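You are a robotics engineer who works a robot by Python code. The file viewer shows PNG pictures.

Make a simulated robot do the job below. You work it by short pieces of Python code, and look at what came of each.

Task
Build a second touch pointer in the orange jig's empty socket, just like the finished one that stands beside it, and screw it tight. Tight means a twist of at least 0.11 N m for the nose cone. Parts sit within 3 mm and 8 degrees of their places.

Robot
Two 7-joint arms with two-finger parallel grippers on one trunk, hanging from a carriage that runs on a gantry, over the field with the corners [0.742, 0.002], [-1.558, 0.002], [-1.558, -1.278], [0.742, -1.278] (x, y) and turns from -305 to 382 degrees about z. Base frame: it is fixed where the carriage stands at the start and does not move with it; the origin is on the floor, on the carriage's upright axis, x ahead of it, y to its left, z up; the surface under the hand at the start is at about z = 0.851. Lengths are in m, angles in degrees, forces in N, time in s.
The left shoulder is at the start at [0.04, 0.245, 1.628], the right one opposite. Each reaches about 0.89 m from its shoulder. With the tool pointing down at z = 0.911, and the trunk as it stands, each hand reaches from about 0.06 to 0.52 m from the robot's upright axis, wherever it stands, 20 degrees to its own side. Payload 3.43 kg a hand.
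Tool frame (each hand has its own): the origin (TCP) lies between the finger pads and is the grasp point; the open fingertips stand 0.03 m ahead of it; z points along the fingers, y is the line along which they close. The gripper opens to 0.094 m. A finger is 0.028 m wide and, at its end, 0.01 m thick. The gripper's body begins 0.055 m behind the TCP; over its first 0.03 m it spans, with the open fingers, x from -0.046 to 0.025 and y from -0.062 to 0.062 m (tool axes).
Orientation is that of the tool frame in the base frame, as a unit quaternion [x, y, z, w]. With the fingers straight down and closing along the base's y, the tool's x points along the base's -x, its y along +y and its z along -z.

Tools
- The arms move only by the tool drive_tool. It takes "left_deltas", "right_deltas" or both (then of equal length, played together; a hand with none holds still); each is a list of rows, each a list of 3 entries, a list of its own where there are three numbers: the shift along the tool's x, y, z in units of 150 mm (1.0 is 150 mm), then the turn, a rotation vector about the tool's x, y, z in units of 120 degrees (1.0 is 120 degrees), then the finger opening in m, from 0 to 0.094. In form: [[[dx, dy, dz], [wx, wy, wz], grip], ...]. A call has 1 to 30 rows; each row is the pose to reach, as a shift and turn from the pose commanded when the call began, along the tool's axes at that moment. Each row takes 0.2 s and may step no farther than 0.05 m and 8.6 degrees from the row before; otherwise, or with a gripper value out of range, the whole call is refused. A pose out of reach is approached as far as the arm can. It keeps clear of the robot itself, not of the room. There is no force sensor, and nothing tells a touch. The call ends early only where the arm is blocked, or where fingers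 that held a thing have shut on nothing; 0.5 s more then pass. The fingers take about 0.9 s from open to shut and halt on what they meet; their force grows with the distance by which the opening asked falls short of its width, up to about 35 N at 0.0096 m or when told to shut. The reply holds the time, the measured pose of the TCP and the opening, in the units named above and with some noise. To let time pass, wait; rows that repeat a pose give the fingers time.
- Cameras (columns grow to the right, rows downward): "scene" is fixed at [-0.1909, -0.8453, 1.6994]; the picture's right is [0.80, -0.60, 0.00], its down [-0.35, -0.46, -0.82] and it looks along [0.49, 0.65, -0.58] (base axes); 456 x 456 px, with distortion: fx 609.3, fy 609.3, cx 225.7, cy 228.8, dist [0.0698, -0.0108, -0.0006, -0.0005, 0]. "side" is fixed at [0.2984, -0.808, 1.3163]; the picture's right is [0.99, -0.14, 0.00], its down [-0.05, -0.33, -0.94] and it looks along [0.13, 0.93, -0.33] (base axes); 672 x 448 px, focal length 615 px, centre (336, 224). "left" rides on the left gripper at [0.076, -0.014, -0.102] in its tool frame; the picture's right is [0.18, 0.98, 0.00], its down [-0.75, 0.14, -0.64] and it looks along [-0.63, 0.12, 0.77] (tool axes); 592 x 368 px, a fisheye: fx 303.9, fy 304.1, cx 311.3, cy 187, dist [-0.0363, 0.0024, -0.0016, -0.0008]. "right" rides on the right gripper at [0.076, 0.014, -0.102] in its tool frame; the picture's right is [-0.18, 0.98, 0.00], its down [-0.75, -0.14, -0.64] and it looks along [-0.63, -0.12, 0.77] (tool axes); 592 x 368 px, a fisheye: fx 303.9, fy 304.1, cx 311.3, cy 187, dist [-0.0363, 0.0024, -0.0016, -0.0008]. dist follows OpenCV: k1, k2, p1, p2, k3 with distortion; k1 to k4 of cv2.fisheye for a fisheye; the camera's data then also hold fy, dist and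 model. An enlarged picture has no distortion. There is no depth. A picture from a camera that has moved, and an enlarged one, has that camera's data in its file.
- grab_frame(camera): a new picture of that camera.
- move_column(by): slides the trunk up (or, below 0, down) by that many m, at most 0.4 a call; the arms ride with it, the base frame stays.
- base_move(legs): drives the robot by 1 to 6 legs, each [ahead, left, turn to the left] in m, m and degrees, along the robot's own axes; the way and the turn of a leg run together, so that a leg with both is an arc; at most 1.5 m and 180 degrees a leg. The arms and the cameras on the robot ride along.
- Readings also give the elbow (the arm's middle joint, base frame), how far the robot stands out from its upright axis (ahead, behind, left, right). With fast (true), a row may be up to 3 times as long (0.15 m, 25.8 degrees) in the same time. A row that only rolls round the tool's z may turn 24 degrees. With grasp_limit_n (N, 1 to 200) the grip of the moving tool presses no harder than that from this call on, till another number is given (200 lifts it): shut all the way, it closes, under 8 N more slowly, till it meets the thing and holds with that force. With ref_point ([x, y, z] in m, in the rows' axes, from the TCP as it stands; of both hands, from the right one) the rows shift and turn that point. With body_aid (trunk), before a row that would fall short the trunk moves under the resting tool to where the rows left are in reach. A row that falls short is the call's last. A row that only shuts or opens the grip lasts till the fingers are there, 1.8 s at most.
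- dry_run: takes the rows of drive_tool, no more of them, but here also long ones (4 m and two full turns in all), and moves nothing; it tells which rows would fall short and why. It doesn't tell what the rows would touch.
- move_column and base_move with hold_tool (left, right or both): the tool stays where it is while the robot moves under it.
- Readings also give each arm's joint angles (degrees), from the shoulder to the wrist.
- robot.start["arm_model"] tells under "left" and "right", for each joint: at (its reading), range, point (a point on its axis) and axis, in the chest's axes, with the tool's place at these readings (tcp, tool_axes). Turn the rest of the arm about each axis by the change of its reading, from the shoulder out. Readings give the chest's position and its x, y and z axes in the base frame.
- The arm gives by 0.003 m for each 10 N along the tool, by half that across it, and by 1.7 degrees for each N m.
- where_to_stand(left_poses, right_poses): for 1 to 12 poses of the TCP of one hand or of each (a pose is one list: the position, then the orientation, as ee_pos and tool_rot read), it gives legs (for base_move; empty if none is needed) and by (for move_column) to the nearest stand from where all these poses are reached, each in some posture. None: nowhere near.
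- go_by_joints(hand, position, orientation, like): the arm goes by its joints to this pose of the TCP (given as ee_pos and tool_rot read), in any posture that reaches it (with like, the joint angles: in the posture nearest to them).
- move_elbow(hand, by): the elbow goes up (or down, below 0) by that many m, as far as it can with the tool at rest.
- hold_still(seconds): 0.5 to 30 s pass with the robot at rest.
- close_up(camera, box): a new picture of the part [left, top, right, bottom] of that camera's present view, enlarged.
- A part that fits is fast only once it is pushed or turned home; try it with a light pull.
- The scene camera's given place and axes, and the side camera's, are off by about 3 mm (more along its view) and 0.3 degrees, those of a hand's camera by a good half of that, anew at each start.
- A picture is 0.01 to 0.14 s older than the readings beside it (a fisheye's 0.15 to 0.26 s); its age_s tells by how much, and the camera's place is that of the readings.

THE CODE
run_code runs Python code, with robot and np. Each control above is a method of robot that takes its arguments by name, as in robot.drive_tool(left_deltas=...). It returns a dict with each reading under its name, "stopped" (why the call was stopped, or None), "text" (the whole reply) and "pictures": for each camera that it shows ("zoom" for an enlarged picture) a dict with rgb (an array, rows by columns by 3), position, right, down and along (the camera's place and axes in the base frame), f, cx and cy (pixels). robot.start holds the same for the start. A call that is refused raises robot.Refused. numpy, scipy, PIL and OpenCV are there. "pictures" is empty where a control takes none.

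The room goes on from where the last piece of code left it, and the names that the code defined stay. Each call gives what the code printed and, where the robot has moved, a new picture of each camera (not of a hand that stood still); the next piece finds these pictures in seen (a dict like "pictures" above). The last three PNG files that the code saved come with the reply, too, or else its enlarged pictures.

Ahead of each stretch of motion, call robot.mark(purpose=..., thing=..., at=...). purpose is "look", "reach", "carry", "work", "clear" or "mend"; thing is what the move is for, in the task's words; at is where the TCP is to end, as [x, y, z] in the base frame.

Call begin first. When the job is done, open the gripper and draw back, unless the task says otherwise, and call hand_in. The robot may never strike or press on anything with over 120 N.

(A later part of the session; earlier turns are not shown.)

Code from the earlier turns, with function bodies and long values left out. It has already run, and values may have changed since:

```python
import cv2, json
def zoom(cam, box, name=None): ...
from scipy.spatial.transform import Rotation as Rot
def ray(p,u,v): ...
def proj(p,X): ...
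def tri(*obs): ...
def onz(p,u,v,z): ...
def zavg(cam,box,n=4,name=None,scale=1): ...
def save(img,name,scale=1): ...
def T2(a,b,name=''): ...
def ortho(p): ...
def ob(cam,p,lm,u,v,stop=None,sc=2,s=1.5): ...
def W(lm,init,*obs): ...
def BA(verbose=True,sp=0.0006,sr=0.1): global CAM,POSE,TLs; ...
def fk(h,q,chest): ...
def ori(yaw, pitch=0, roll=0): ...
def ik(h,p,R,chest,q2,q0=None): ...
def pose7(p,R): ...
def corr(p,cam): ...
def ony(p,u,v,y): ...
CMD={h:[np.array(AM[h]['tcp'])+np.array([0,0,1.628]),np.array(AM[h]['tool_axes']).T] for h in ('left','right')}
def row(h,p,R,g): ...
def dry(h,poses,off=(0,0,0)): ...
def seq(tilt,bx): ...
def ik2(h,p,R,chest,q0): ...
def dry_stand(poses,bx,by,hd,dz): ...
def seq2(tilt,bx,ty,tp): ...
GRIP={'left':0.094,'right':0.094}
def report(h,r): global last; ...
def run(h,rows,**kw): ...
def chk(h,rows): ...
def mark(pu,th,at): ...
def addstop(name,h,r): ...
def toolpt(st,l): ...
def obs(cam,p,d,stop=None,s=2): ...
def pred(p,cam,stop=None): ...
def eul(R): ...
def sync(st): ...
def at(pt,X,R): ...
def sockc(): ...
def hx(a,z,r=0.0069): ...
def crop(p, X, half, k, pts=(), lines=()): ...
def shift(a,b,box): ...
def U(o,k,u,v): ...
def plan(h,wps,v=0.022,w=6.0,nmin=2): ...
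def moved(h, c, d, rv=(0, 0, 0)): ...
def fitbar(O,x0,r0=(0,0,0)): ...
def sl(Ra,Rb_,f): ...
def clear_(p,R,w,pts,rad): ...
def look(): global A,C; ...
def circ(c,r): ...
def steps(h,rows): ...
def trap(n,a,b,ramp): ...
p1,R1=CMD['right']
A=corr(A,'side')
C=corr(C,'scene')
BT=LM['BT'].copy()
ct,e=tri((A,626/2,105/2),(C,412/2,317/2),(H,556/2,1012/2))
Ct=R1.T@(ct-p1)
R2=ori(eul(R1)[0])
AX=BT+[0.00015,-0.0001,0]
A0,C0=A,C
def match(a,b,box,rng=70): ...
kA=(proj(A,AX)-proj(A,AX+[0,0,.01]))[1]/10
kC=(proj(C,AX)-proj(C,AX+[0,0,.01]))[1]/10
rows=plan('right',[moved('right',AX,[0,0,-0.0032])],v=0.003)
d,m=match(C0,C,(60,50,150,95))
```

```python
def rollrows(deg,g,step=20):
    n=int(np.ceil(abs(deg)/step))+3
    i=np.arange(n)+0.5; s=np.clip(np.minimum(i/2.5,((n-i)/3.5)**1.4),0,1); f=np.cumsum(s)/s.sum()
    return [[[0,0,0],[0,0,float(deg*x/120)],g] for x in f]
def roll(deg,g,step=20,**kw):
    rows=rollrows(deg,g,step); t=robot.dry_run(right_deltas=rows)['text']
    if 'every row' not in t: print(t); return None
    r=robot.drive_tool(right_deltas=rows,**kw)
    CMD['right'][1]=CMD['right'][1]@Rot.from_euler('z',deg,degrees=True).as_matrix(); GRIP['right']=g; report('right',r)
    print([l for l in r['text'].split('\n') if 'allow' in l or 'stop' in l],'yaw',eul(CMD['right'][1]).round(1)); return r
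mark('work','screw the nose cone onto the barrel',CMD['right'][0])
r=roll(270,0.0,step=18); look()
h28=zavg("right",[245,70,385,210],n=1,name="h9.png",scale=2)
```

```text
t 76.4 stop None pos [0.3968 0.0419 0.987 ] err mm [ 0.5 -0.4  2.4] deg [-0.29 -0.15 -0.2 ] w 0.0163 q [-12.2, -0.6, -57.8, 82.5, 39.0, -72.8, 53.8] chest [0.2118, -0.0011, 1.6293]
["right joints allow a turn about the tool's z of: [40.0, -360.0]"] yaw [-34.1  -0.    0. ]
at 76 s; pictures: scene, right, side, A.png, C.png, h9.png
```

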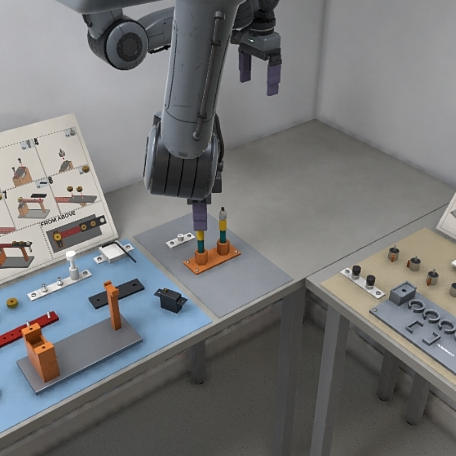

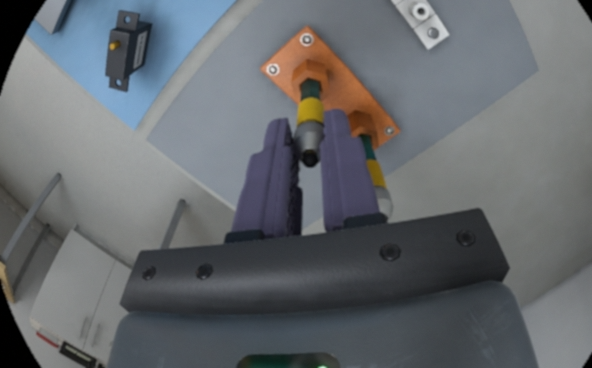

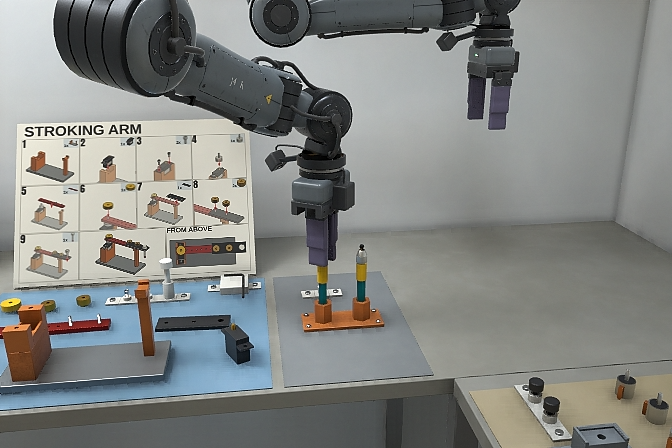

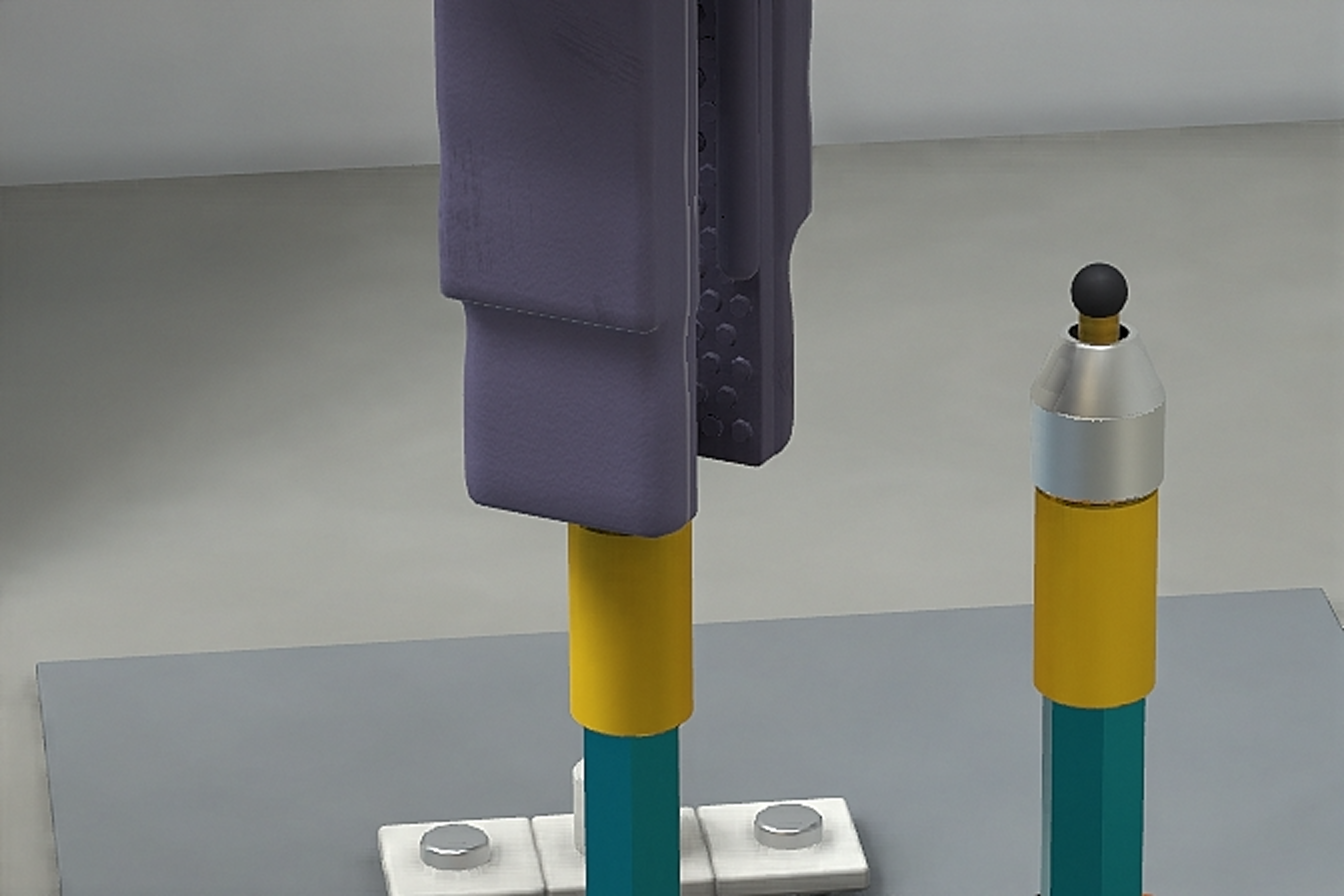

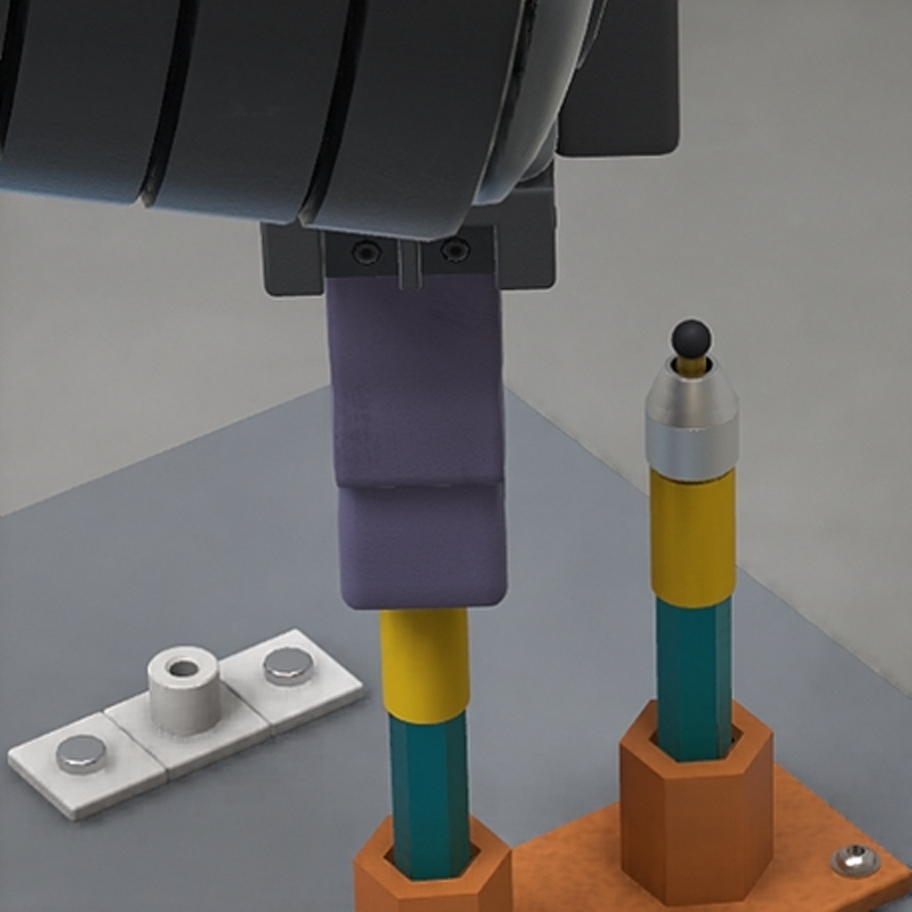

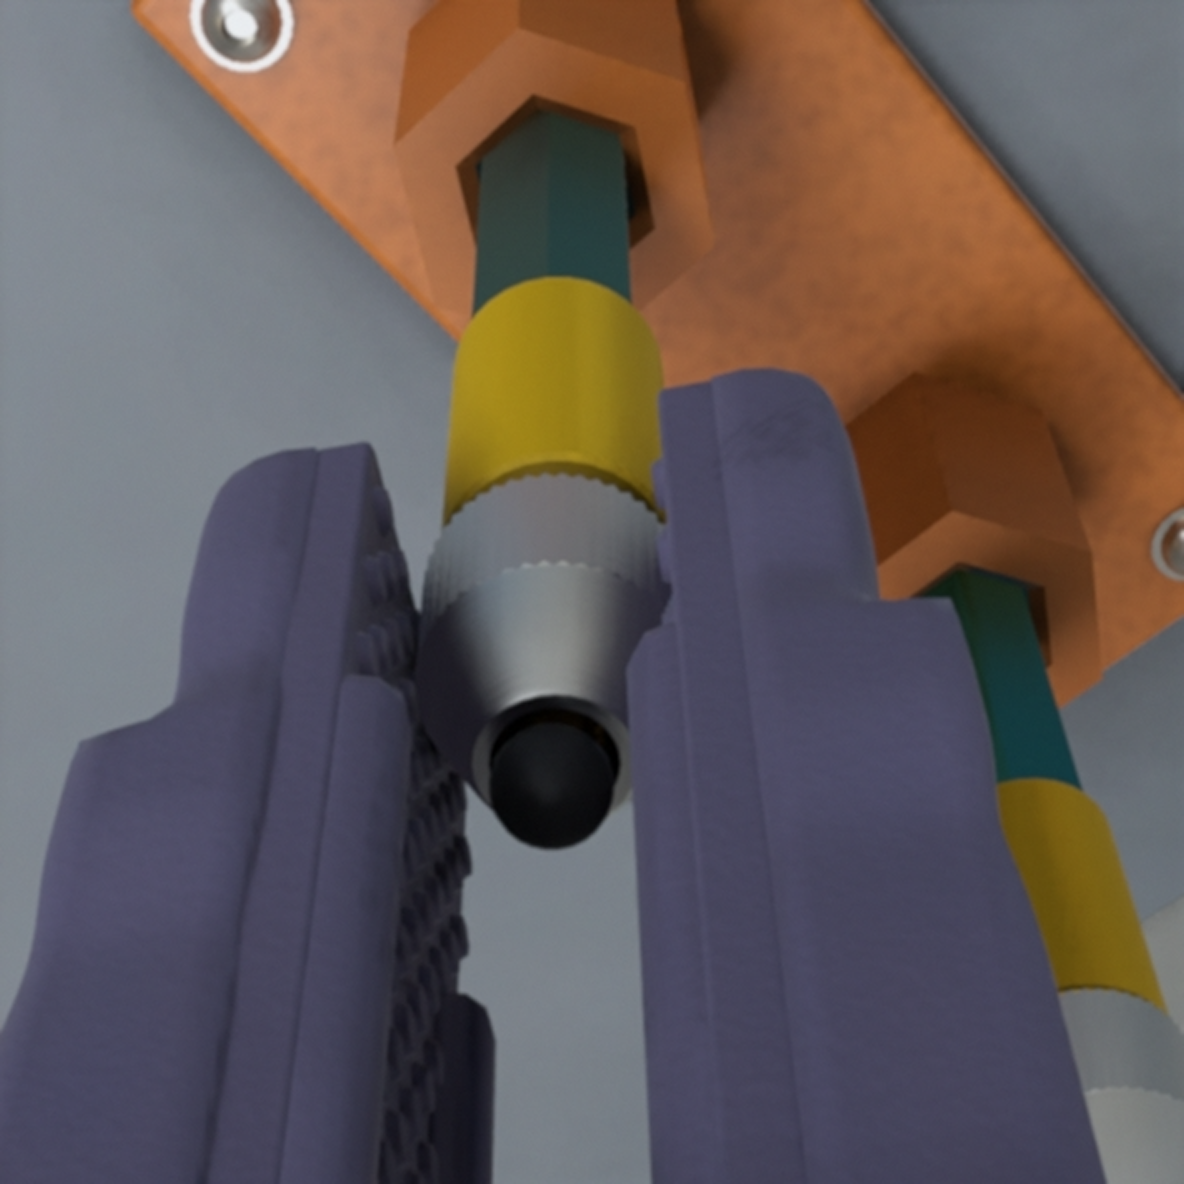

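```python
p0,R0=CMD['right']
r=run('right',[(p0,R0,0.028)])
def rollrows(deg,g,step=20,dz=0):
    n=int(np.ceil(abs(deg)/step))+4
    i=np.arange(n)+0.5; s=np.clip(np.minimum(i/2.5,((n-i)/3.5)**1.4),0,1); f=np.cumsum(s)/s.sum()
    return [[[0,0,float(dz*x/0.15)],[0,0,float(deg*x/120)],g] for x in f]
def roll(deg,g,step=20,dz=0,**kw):
    rows=rollrows(deg,g,step,dz); t=robot.dry_run(right_deltas=rows)['text']
    if 'every row' not in t: print(t); return None
    r=robot.drive_tool(right_deltas=rows,**kw)
    CMD['right']=[CMD['right'][0]+dz*CMD['right'][1][:,2],CMD['right'][1]@Rot.from_euler('z',deg,degrees=True).as_matrix()]; GRIP['right']=g; report('right',r)
    print([l for l in r['text'].split('\n') if 'allow' in l or 'stop' in l],'yaw',eul(CMD['right'][1]).round(1)); return r
try: r=roll(-297,0.028,step=22,dz=-0.0012)
except robot.Refused as e:
    print('refused',e); r=roll(-297,0.028,step=22)
look()
h29=zavg("right",[245,70,385,210],n=1,name="h9.png",scale=2)
```

```text
t 77.2 stop None pos [0.3965 0.043  0.9835] err mm [ 0.2  0.7 -1.1] deg [-0.39 -0.48 -0.05] w 0.0282 q [-11.9, -0.5, -58.4, 82.2, 39.4, -72.6, 54.0] chest [0.2118, -0.0011, 1.6293]
t 81.3 stop None pos [0.397  0.0412 0.9844] err mm [ 0.7 -1.1 -1.4] deg [-0.12 -0.56 -0.08] w 0.0282 q [39.7, 1.7, -109.8, 79.0, -57.4, -45.8, -99.9] chest [0.2118, -0.0011, 1.6293]
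["right joints allow a turn about the tool's z of: [340.0, -100.0]"] yaw [-97.1  -0.    0. ]
at 81 s; pictures: scene, right, side, A.png, C.png, h9.png
```

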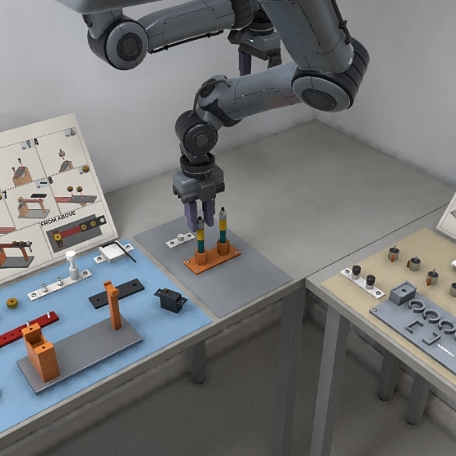

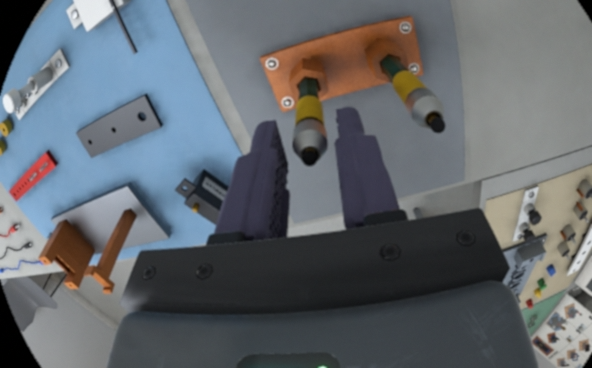

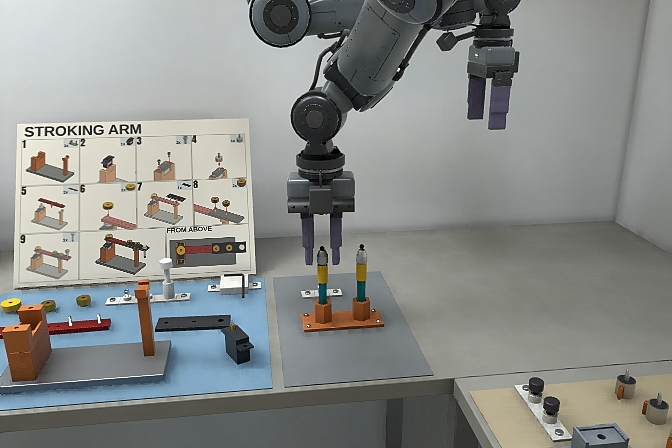

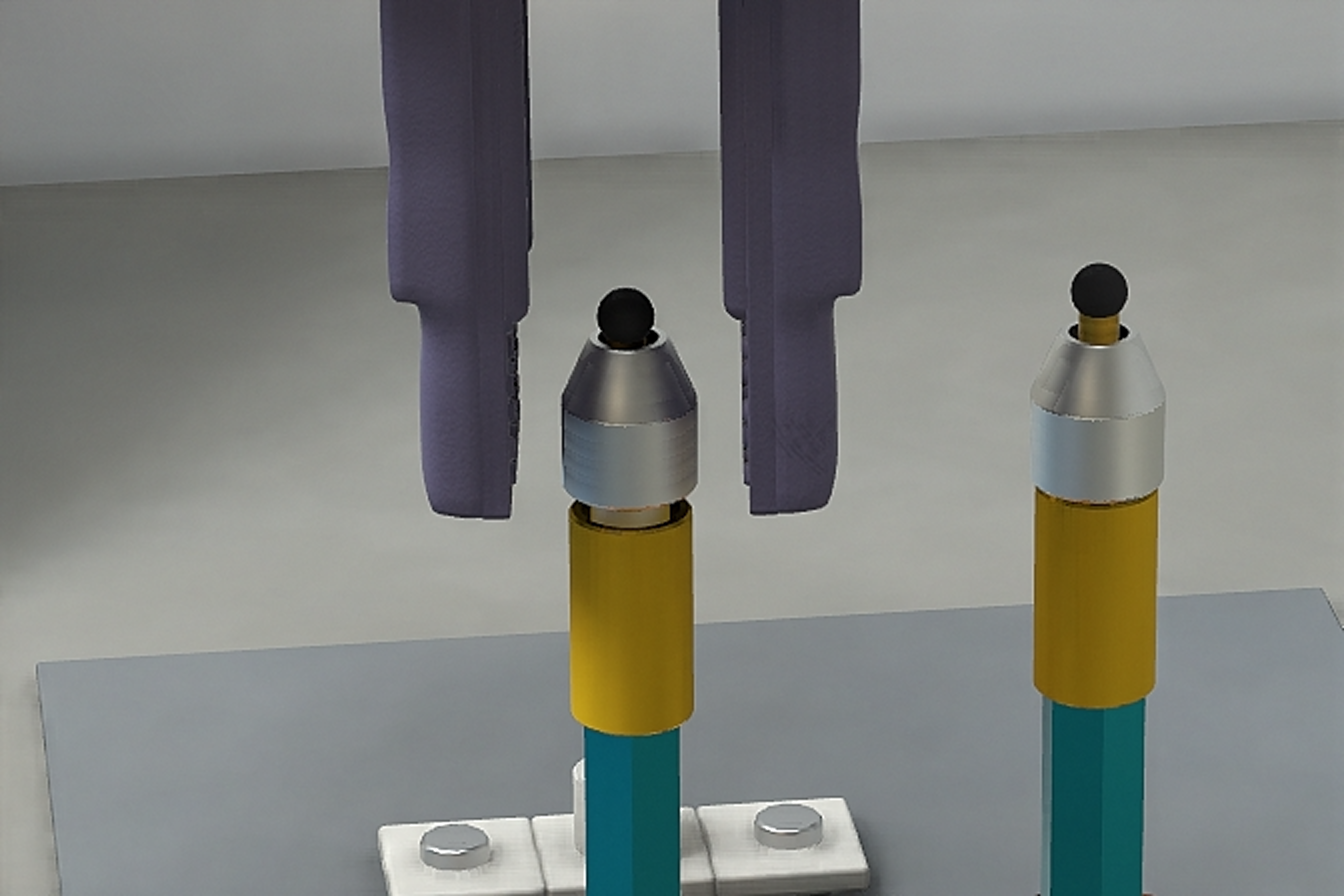

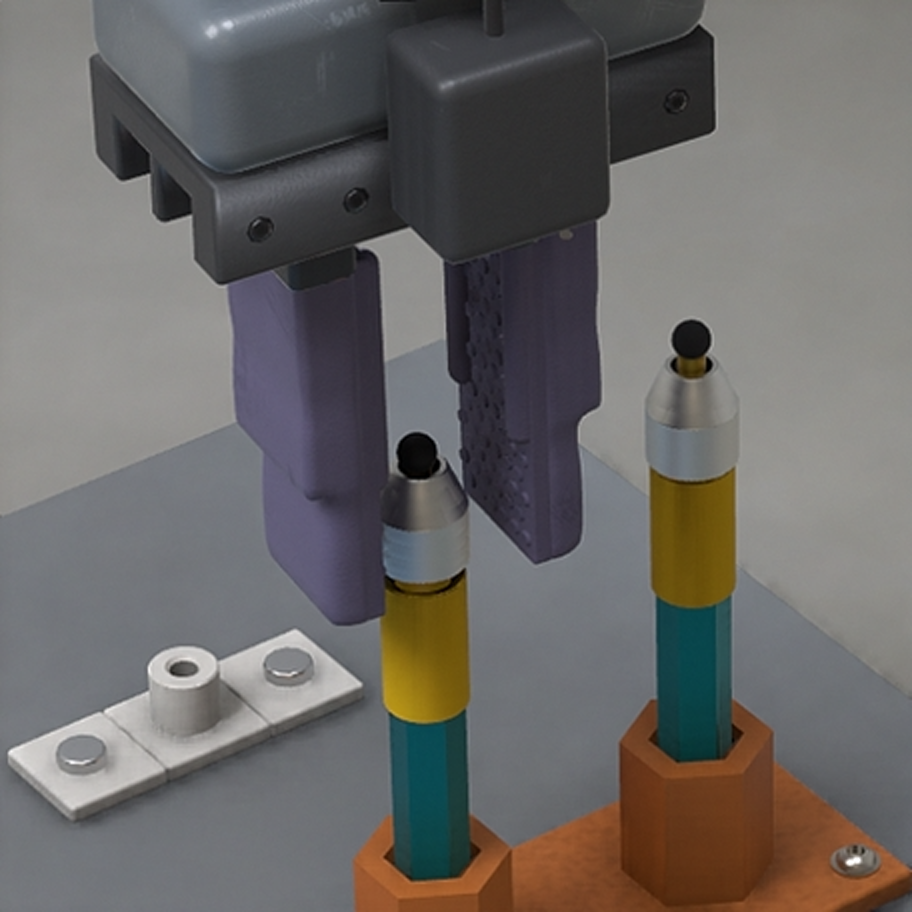

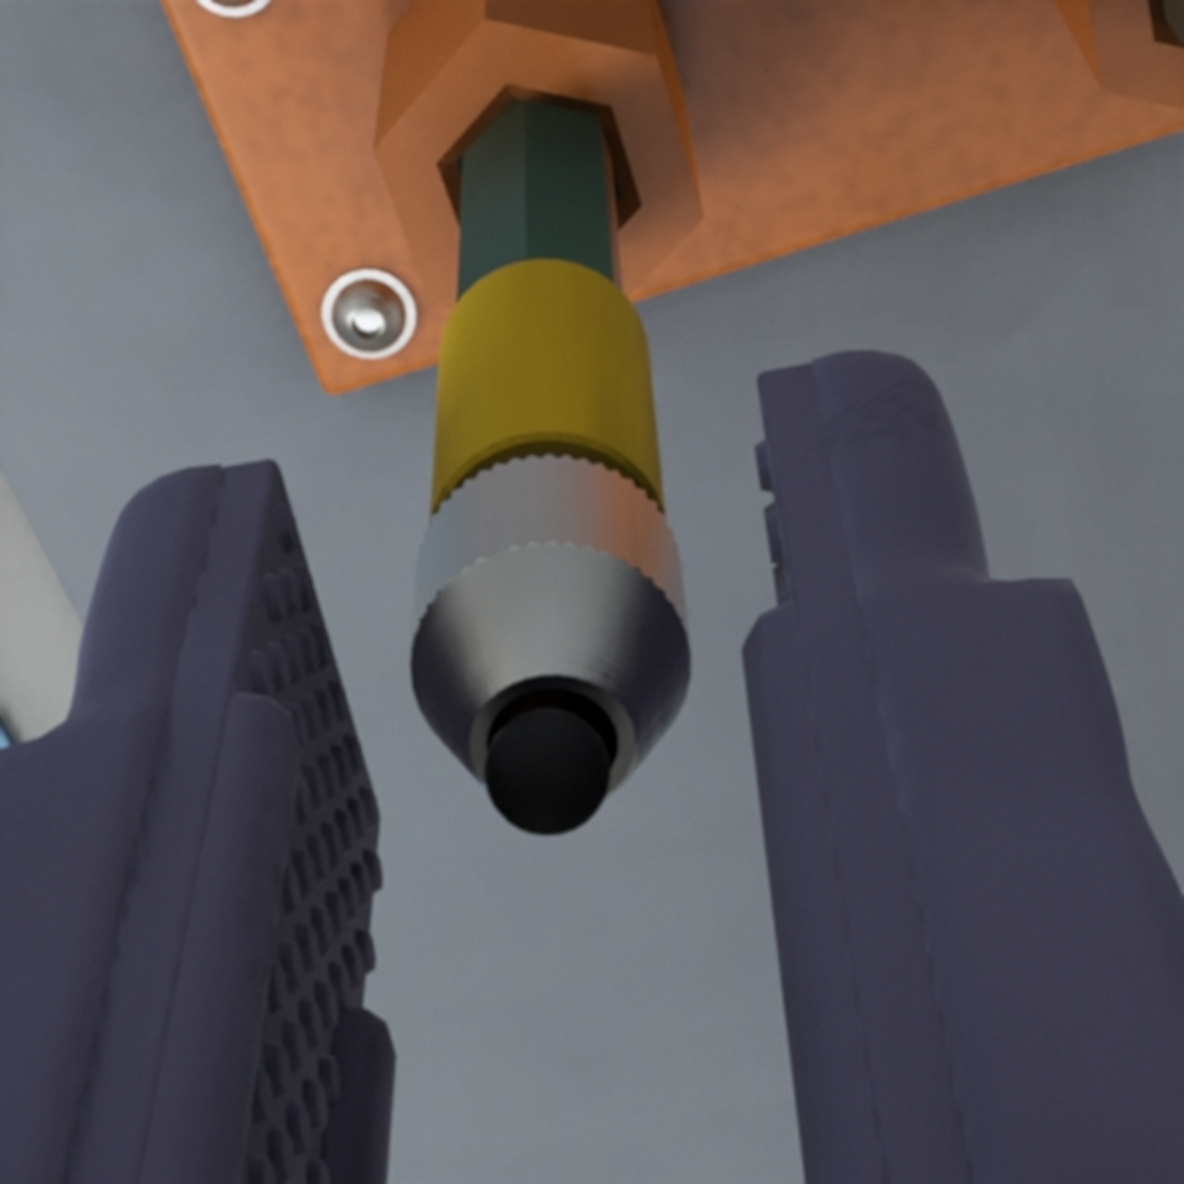

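```python
def height():
    # cone against sleeve, compared with the finished pointer, in mm still to go
    def f(box):
        l,t,r_,b_=box; g=lambda im:cv2.resize(im,None,fx=8,fy=8,interpolation=cv2.INTER_CUBIC)
        e=lambda im:cv2.Sobel(g(cv2.GaussianBlur(im[...,0],(0,0),0.7).astype(np.float32)),cv2.CV_32F,0,1)
        m=cv2.matchTemplate(e(A['rgb'][t-6:b_+22,l-240:r_-228]),e(A['rgb'][t:b_,l:r_]),cv2.TM_CCOEFF_NORMED); _,mx,_,loc=cv2.minMaxLoc(m); return loc[1]/8-6,mx
    a,ma=f((522,200,576,216)); b,mb=f((525,345,570,360)); return round((b-a)/kA,2),(a,b,round(ma,2),round(mb,2))
print(height()); Aref=A
def stroke(deg,back):
    global hA,hB
    p0,R0=CMD['right']
    r=run('right',[(p0,R0,0.0)])
    if not 0.014<r['right_width']<0.018: return
    hA=zavg("right",[275,105,345,175],n=1)
    r=roll(deg,0.0,step=18,dz=0.001*deg/360+0.0005)
    if r is None or r['stopped']: return
    hB=zavg("right",[275,105,345,175],n=1); save(np.hstack([hA['rgb'],hB['rgb']]),'hh.png',1.5)
    p0,R0=CMD['right']
    r=run('right',[(p0,R0,0.028)])
    if r['right_width']<0.025: return
    roll(-back,0.028,step=22,dz=-0.0005)
stroke(320,320); look(); print(height(), match(Aref,A,(288,200,340,218),12)[0]/kA)
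```

```text
(np.float64(2.93), (3.0, 13.875, 0.62, 0.92))
t 82.7 stop None pos [0.3969 0.0412 0.9844] err mm [ 0.6 -1.1 -1.4] deg [-0.12 -0.56 -0.08] w 0.0164 q [39.7, 1.7, -109.8, 79.0, -57.4, -45.8, -100.0] chest [0.2118, -0.0011, 1.6293]
t 87.5 stop None pos [0.3955 0.0424 0.9845] err mm [-0.8  0.1  0.1] deg [-0.12 -0.46 -0.1 ] w 0.0162 q [-14.8, -4.1, -54.5, 81.2, 46.9, -69.5, 65.4] chest [0.2118, -0.0011, 1.6287]
["right joints allow a turn about the tool's z of: [10.0, -360.0]"] yaw [-57.1  -0.    0. ]
t 88.2 stop None pos [0.3955 0.0425 0.9845] err mm [-0.8  0.2  0.1] deg [-0.17 -0.56  0.  ] w 0.0283 q [-14.8, -4.2, -54.5, 81.2, 46.9, -69.5, 65.4] chest [0.2118, -0.0011, 1.6287]
t 92.5 stop None pos [0.3969 0.0418 0.9862] err mm [ 0.6 -0.5  1.3] deg [-0.12 -0.56  0.  ] w 0.0283 q [39.9, 1.5, -110.1, 79.1, -57.3, -45.7, -99.6] chest [0.2118, -0.0011, 1.6287]
["right joints allow a turn about the tool's z of: [340.0, -100.0]"] yaw [-97.1  -0.    0. ]
(np.float64(2.12), (6.0, 13.875, 0.69, 0.92)) [0.     0.8759]
at 92 s; pictures: scene, side, hh.png, A.png, C.png
```

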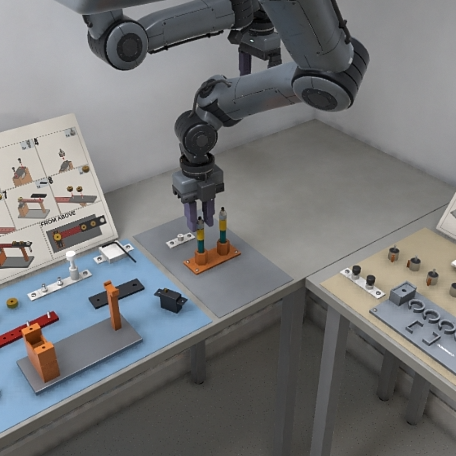

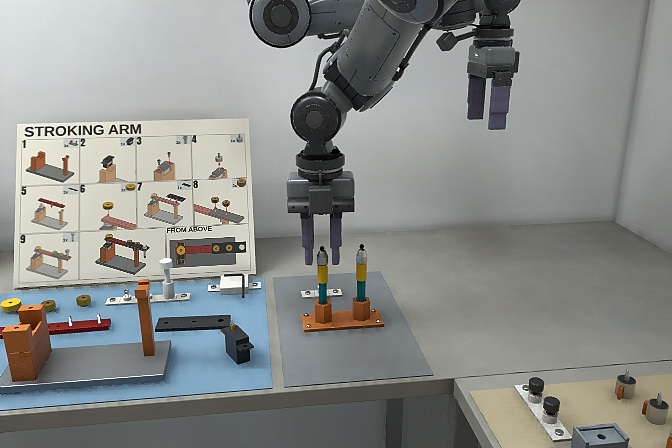

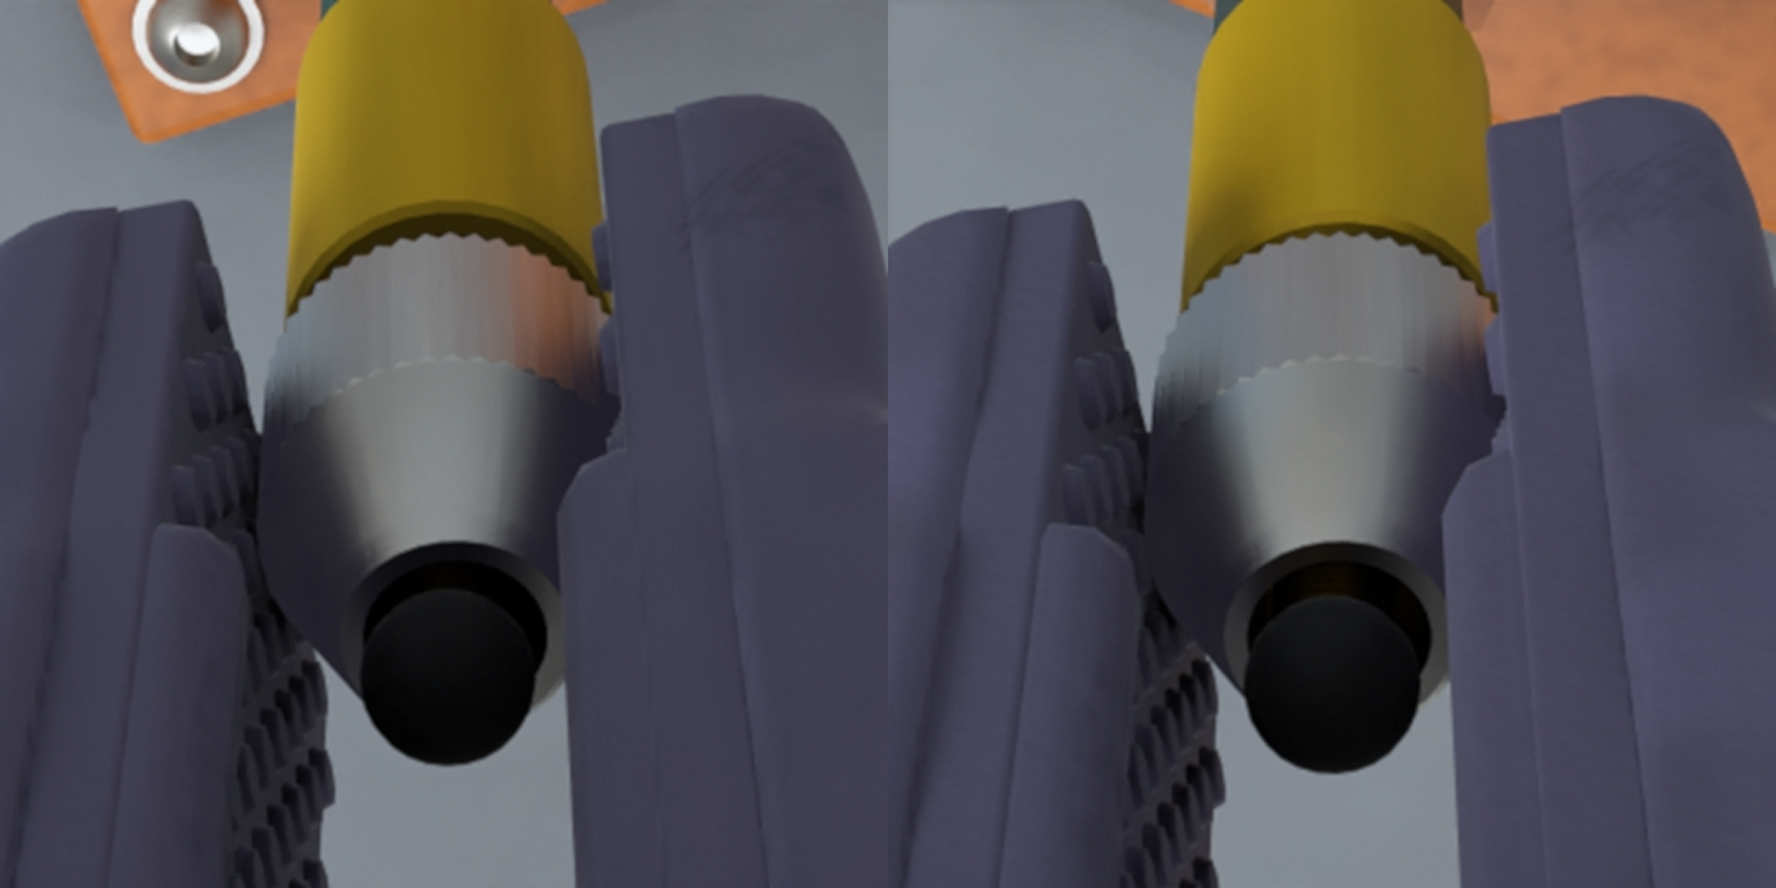

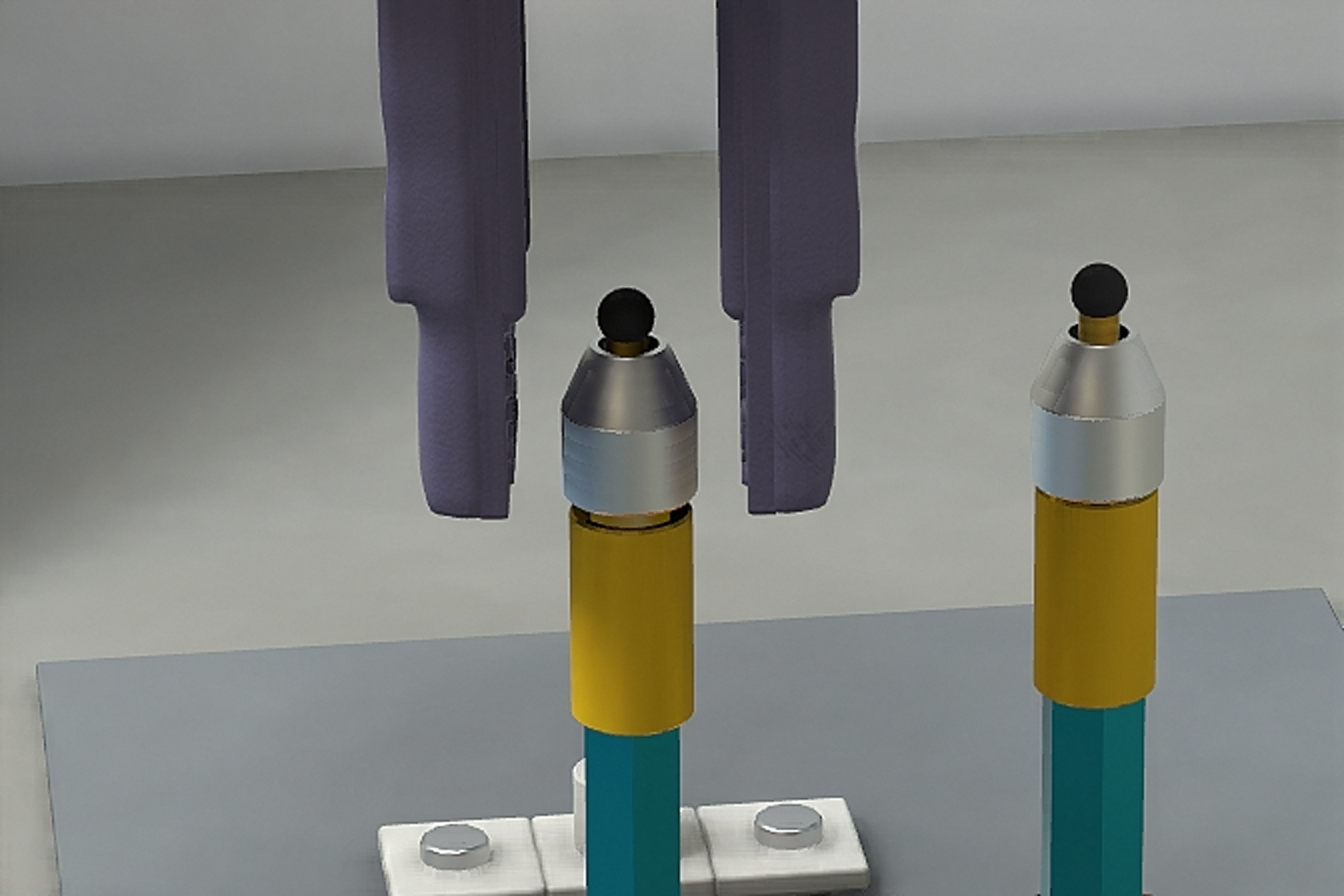

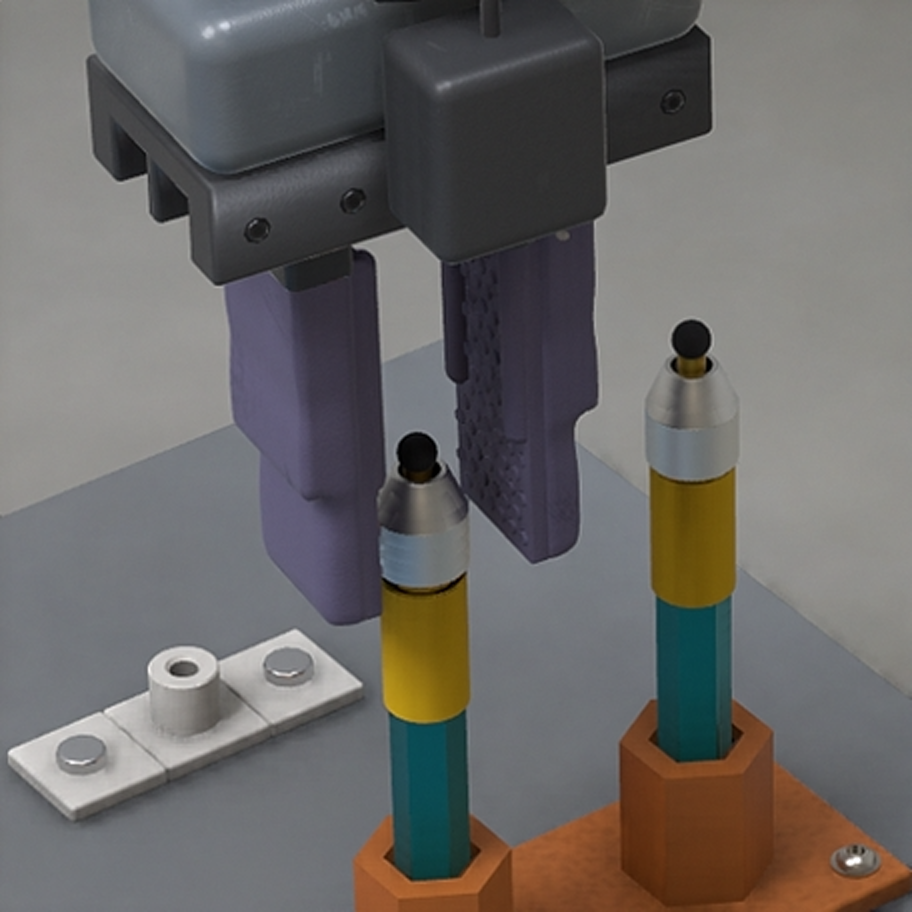

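```python
stroke(324,384); look(); print(height(), match(Aref,A,(288,200,340,218),12)[0]/kA)
```

```text
t 94.2 stop None pos [0.3968 0.0418 0.9861] err mm [ 0.5 -0.5  1.2] deg [-0.12 -0.56  0.  ] w 0.0162 q [39.9, 1.5, -110.2, 79.1, -57.2, -45.6, -99.7] chest [0.2118, -0.0011, 1.6287]
t 98.9 stop None pos [0.3973 0.0411 0.9839] err mm [ 1.  -1.2  0.4] deg [ 0.04 -0.16 -0.46] w 0.0163 q [-15.5, -5.1, -53.3, 81.0, 48.0, -68.8, 67.4] chest [0.2117, -0.0009, 1.6274]
["right joints allow a turn about the tool's z of: [10.0, -360.0]"] yaw [-61.1  -0.    0. ]
t 99.8 stop None pos [0.3964 0.0407 0.9823] err mm [ 0.1 -1.6 -1.2] deg [-0.12 -0.2  -0.2 ] w 0.0279 q [-15.5, -5.2, -53.1, 80.8, 47.8, -68.6, 67.3] chest [0.2116, -0.001, 1.6273]
t 104.6 stop None pos [0.3969 0.043  0.9843] err mm [0.6 0.7 0.3] deg [ 0.04 -0.25  0.05] w 0.0279 q [52.0, -7.1, -128.7, 80.3, -51.3, -32.2, -143.6] chest [0.2116, -0.0011, 1.6271]
["right joints allow a turn about the tool's z of: [360.0, -40.0]"] yaw [-37.1  -0.    0. ]
(np.float64(1.35), (8.875, 13.875, 0.15, 0.91)) [ 3.2339 -2.9644]
at 105 s; pictures: scene, right, side, hh.png, A.png, C.png
```

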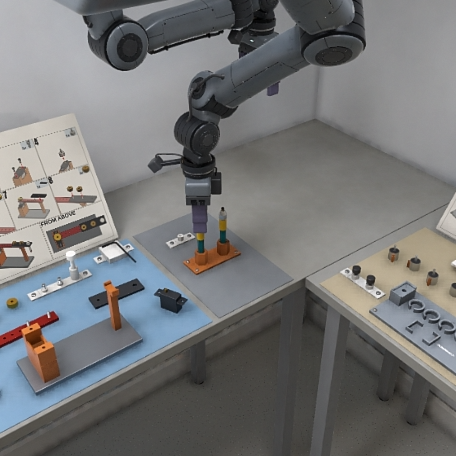

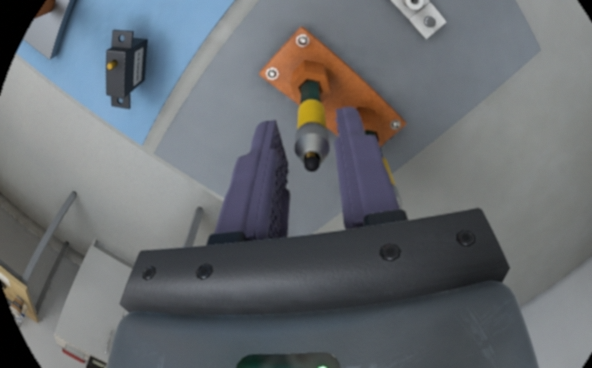

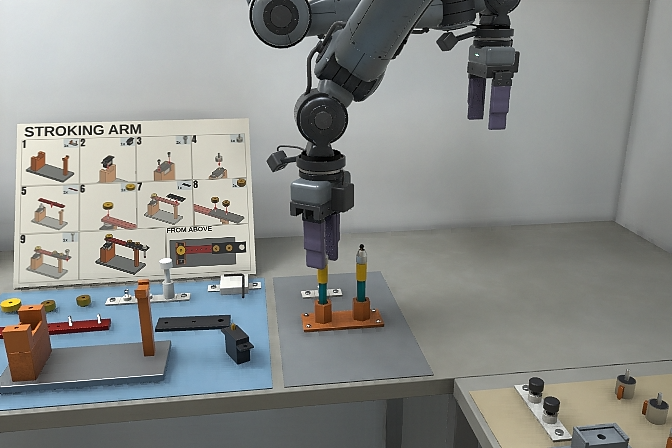

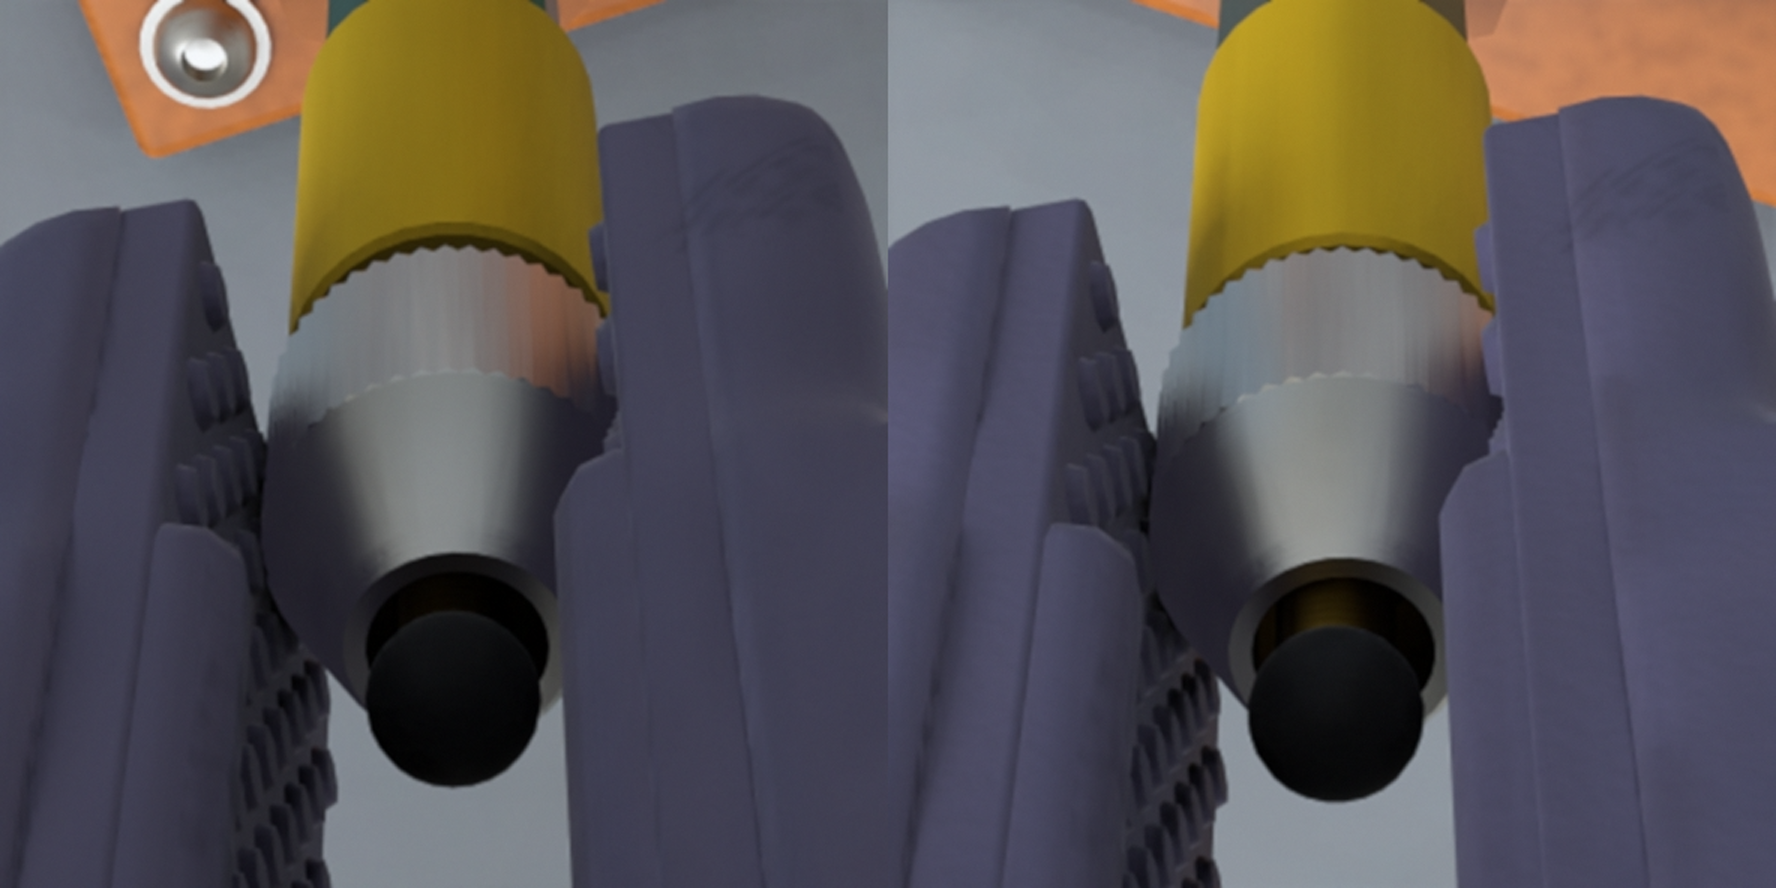

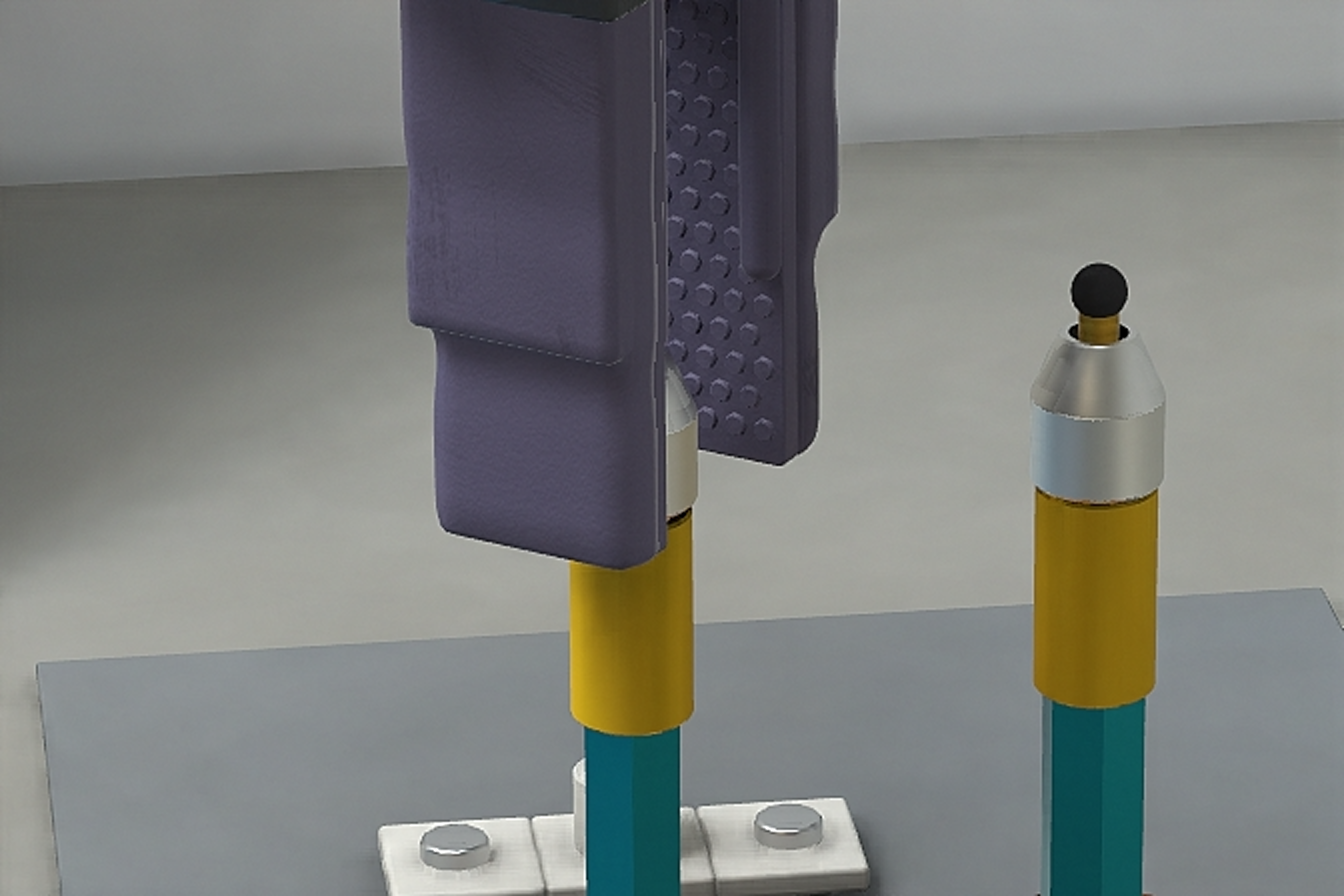

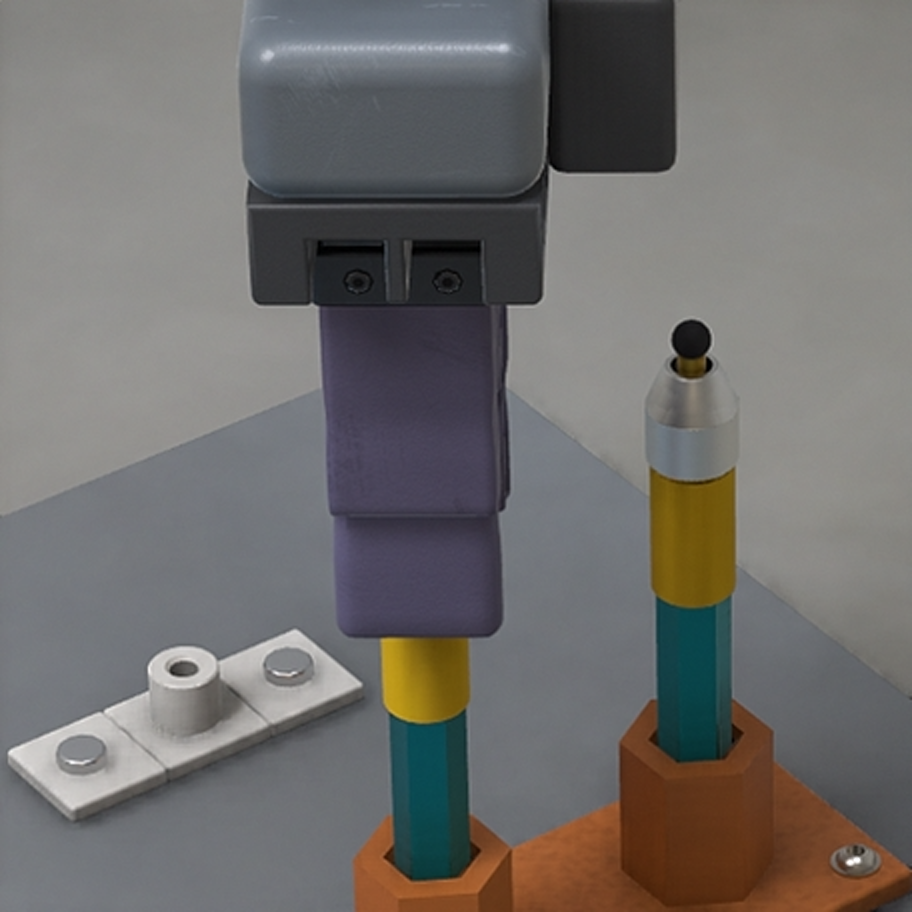

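```python
p0,R0=CMD['right']
r=run('right',[(p0,R0,0.0)])
K=[zavg("right",[275,105,345,175],n=1)]
r=roll(250,0.0,step=18,dz=0.001)
K.append(zavg("right",[275,105,345,175],n=1))
def knurl():
    save(np.vstack([k['rgb'][140:280,170:430] for k in K[-3:]]),'hh.png',4)
look(); knurl(); print(height(), match(Aref,A,(296,200,332,218),12)[0]/kA)
```

```text
t 106.1 stop None pos [0.3967 0.0432 0.9843] err mm [0.4 0.9 0.3] deg [-0.   -0.36  0.05] w 0.0162 q [52.0, -7.2, -128.7, 80.2, -51.4, -32.3, -143.5] chest [0.2116, -0.001, 1.6271]
t 109.9 stop None pos [0.3972 0.0429 0.9835] err mm [0.9 0.6 0.5] deg [-0.28 -0.2   0.05] w 0.0162 q [-0.3, 9.1, -64.9, 84.8, -13.8, -76.2, 5.7] chest [0.2116, -0.001, 1.6277]
["right joints allow a turn about the tool's z of: [150.0, -290.0]"] yaw [72.9 -0.   0. ]
(np.float64(0.24), (13.25, 14.125, 0.75, 0.91)) [-0.6064  2.7623]
at 110 s; pictures: scene, right, side, A.png, C.png, hh.png
```

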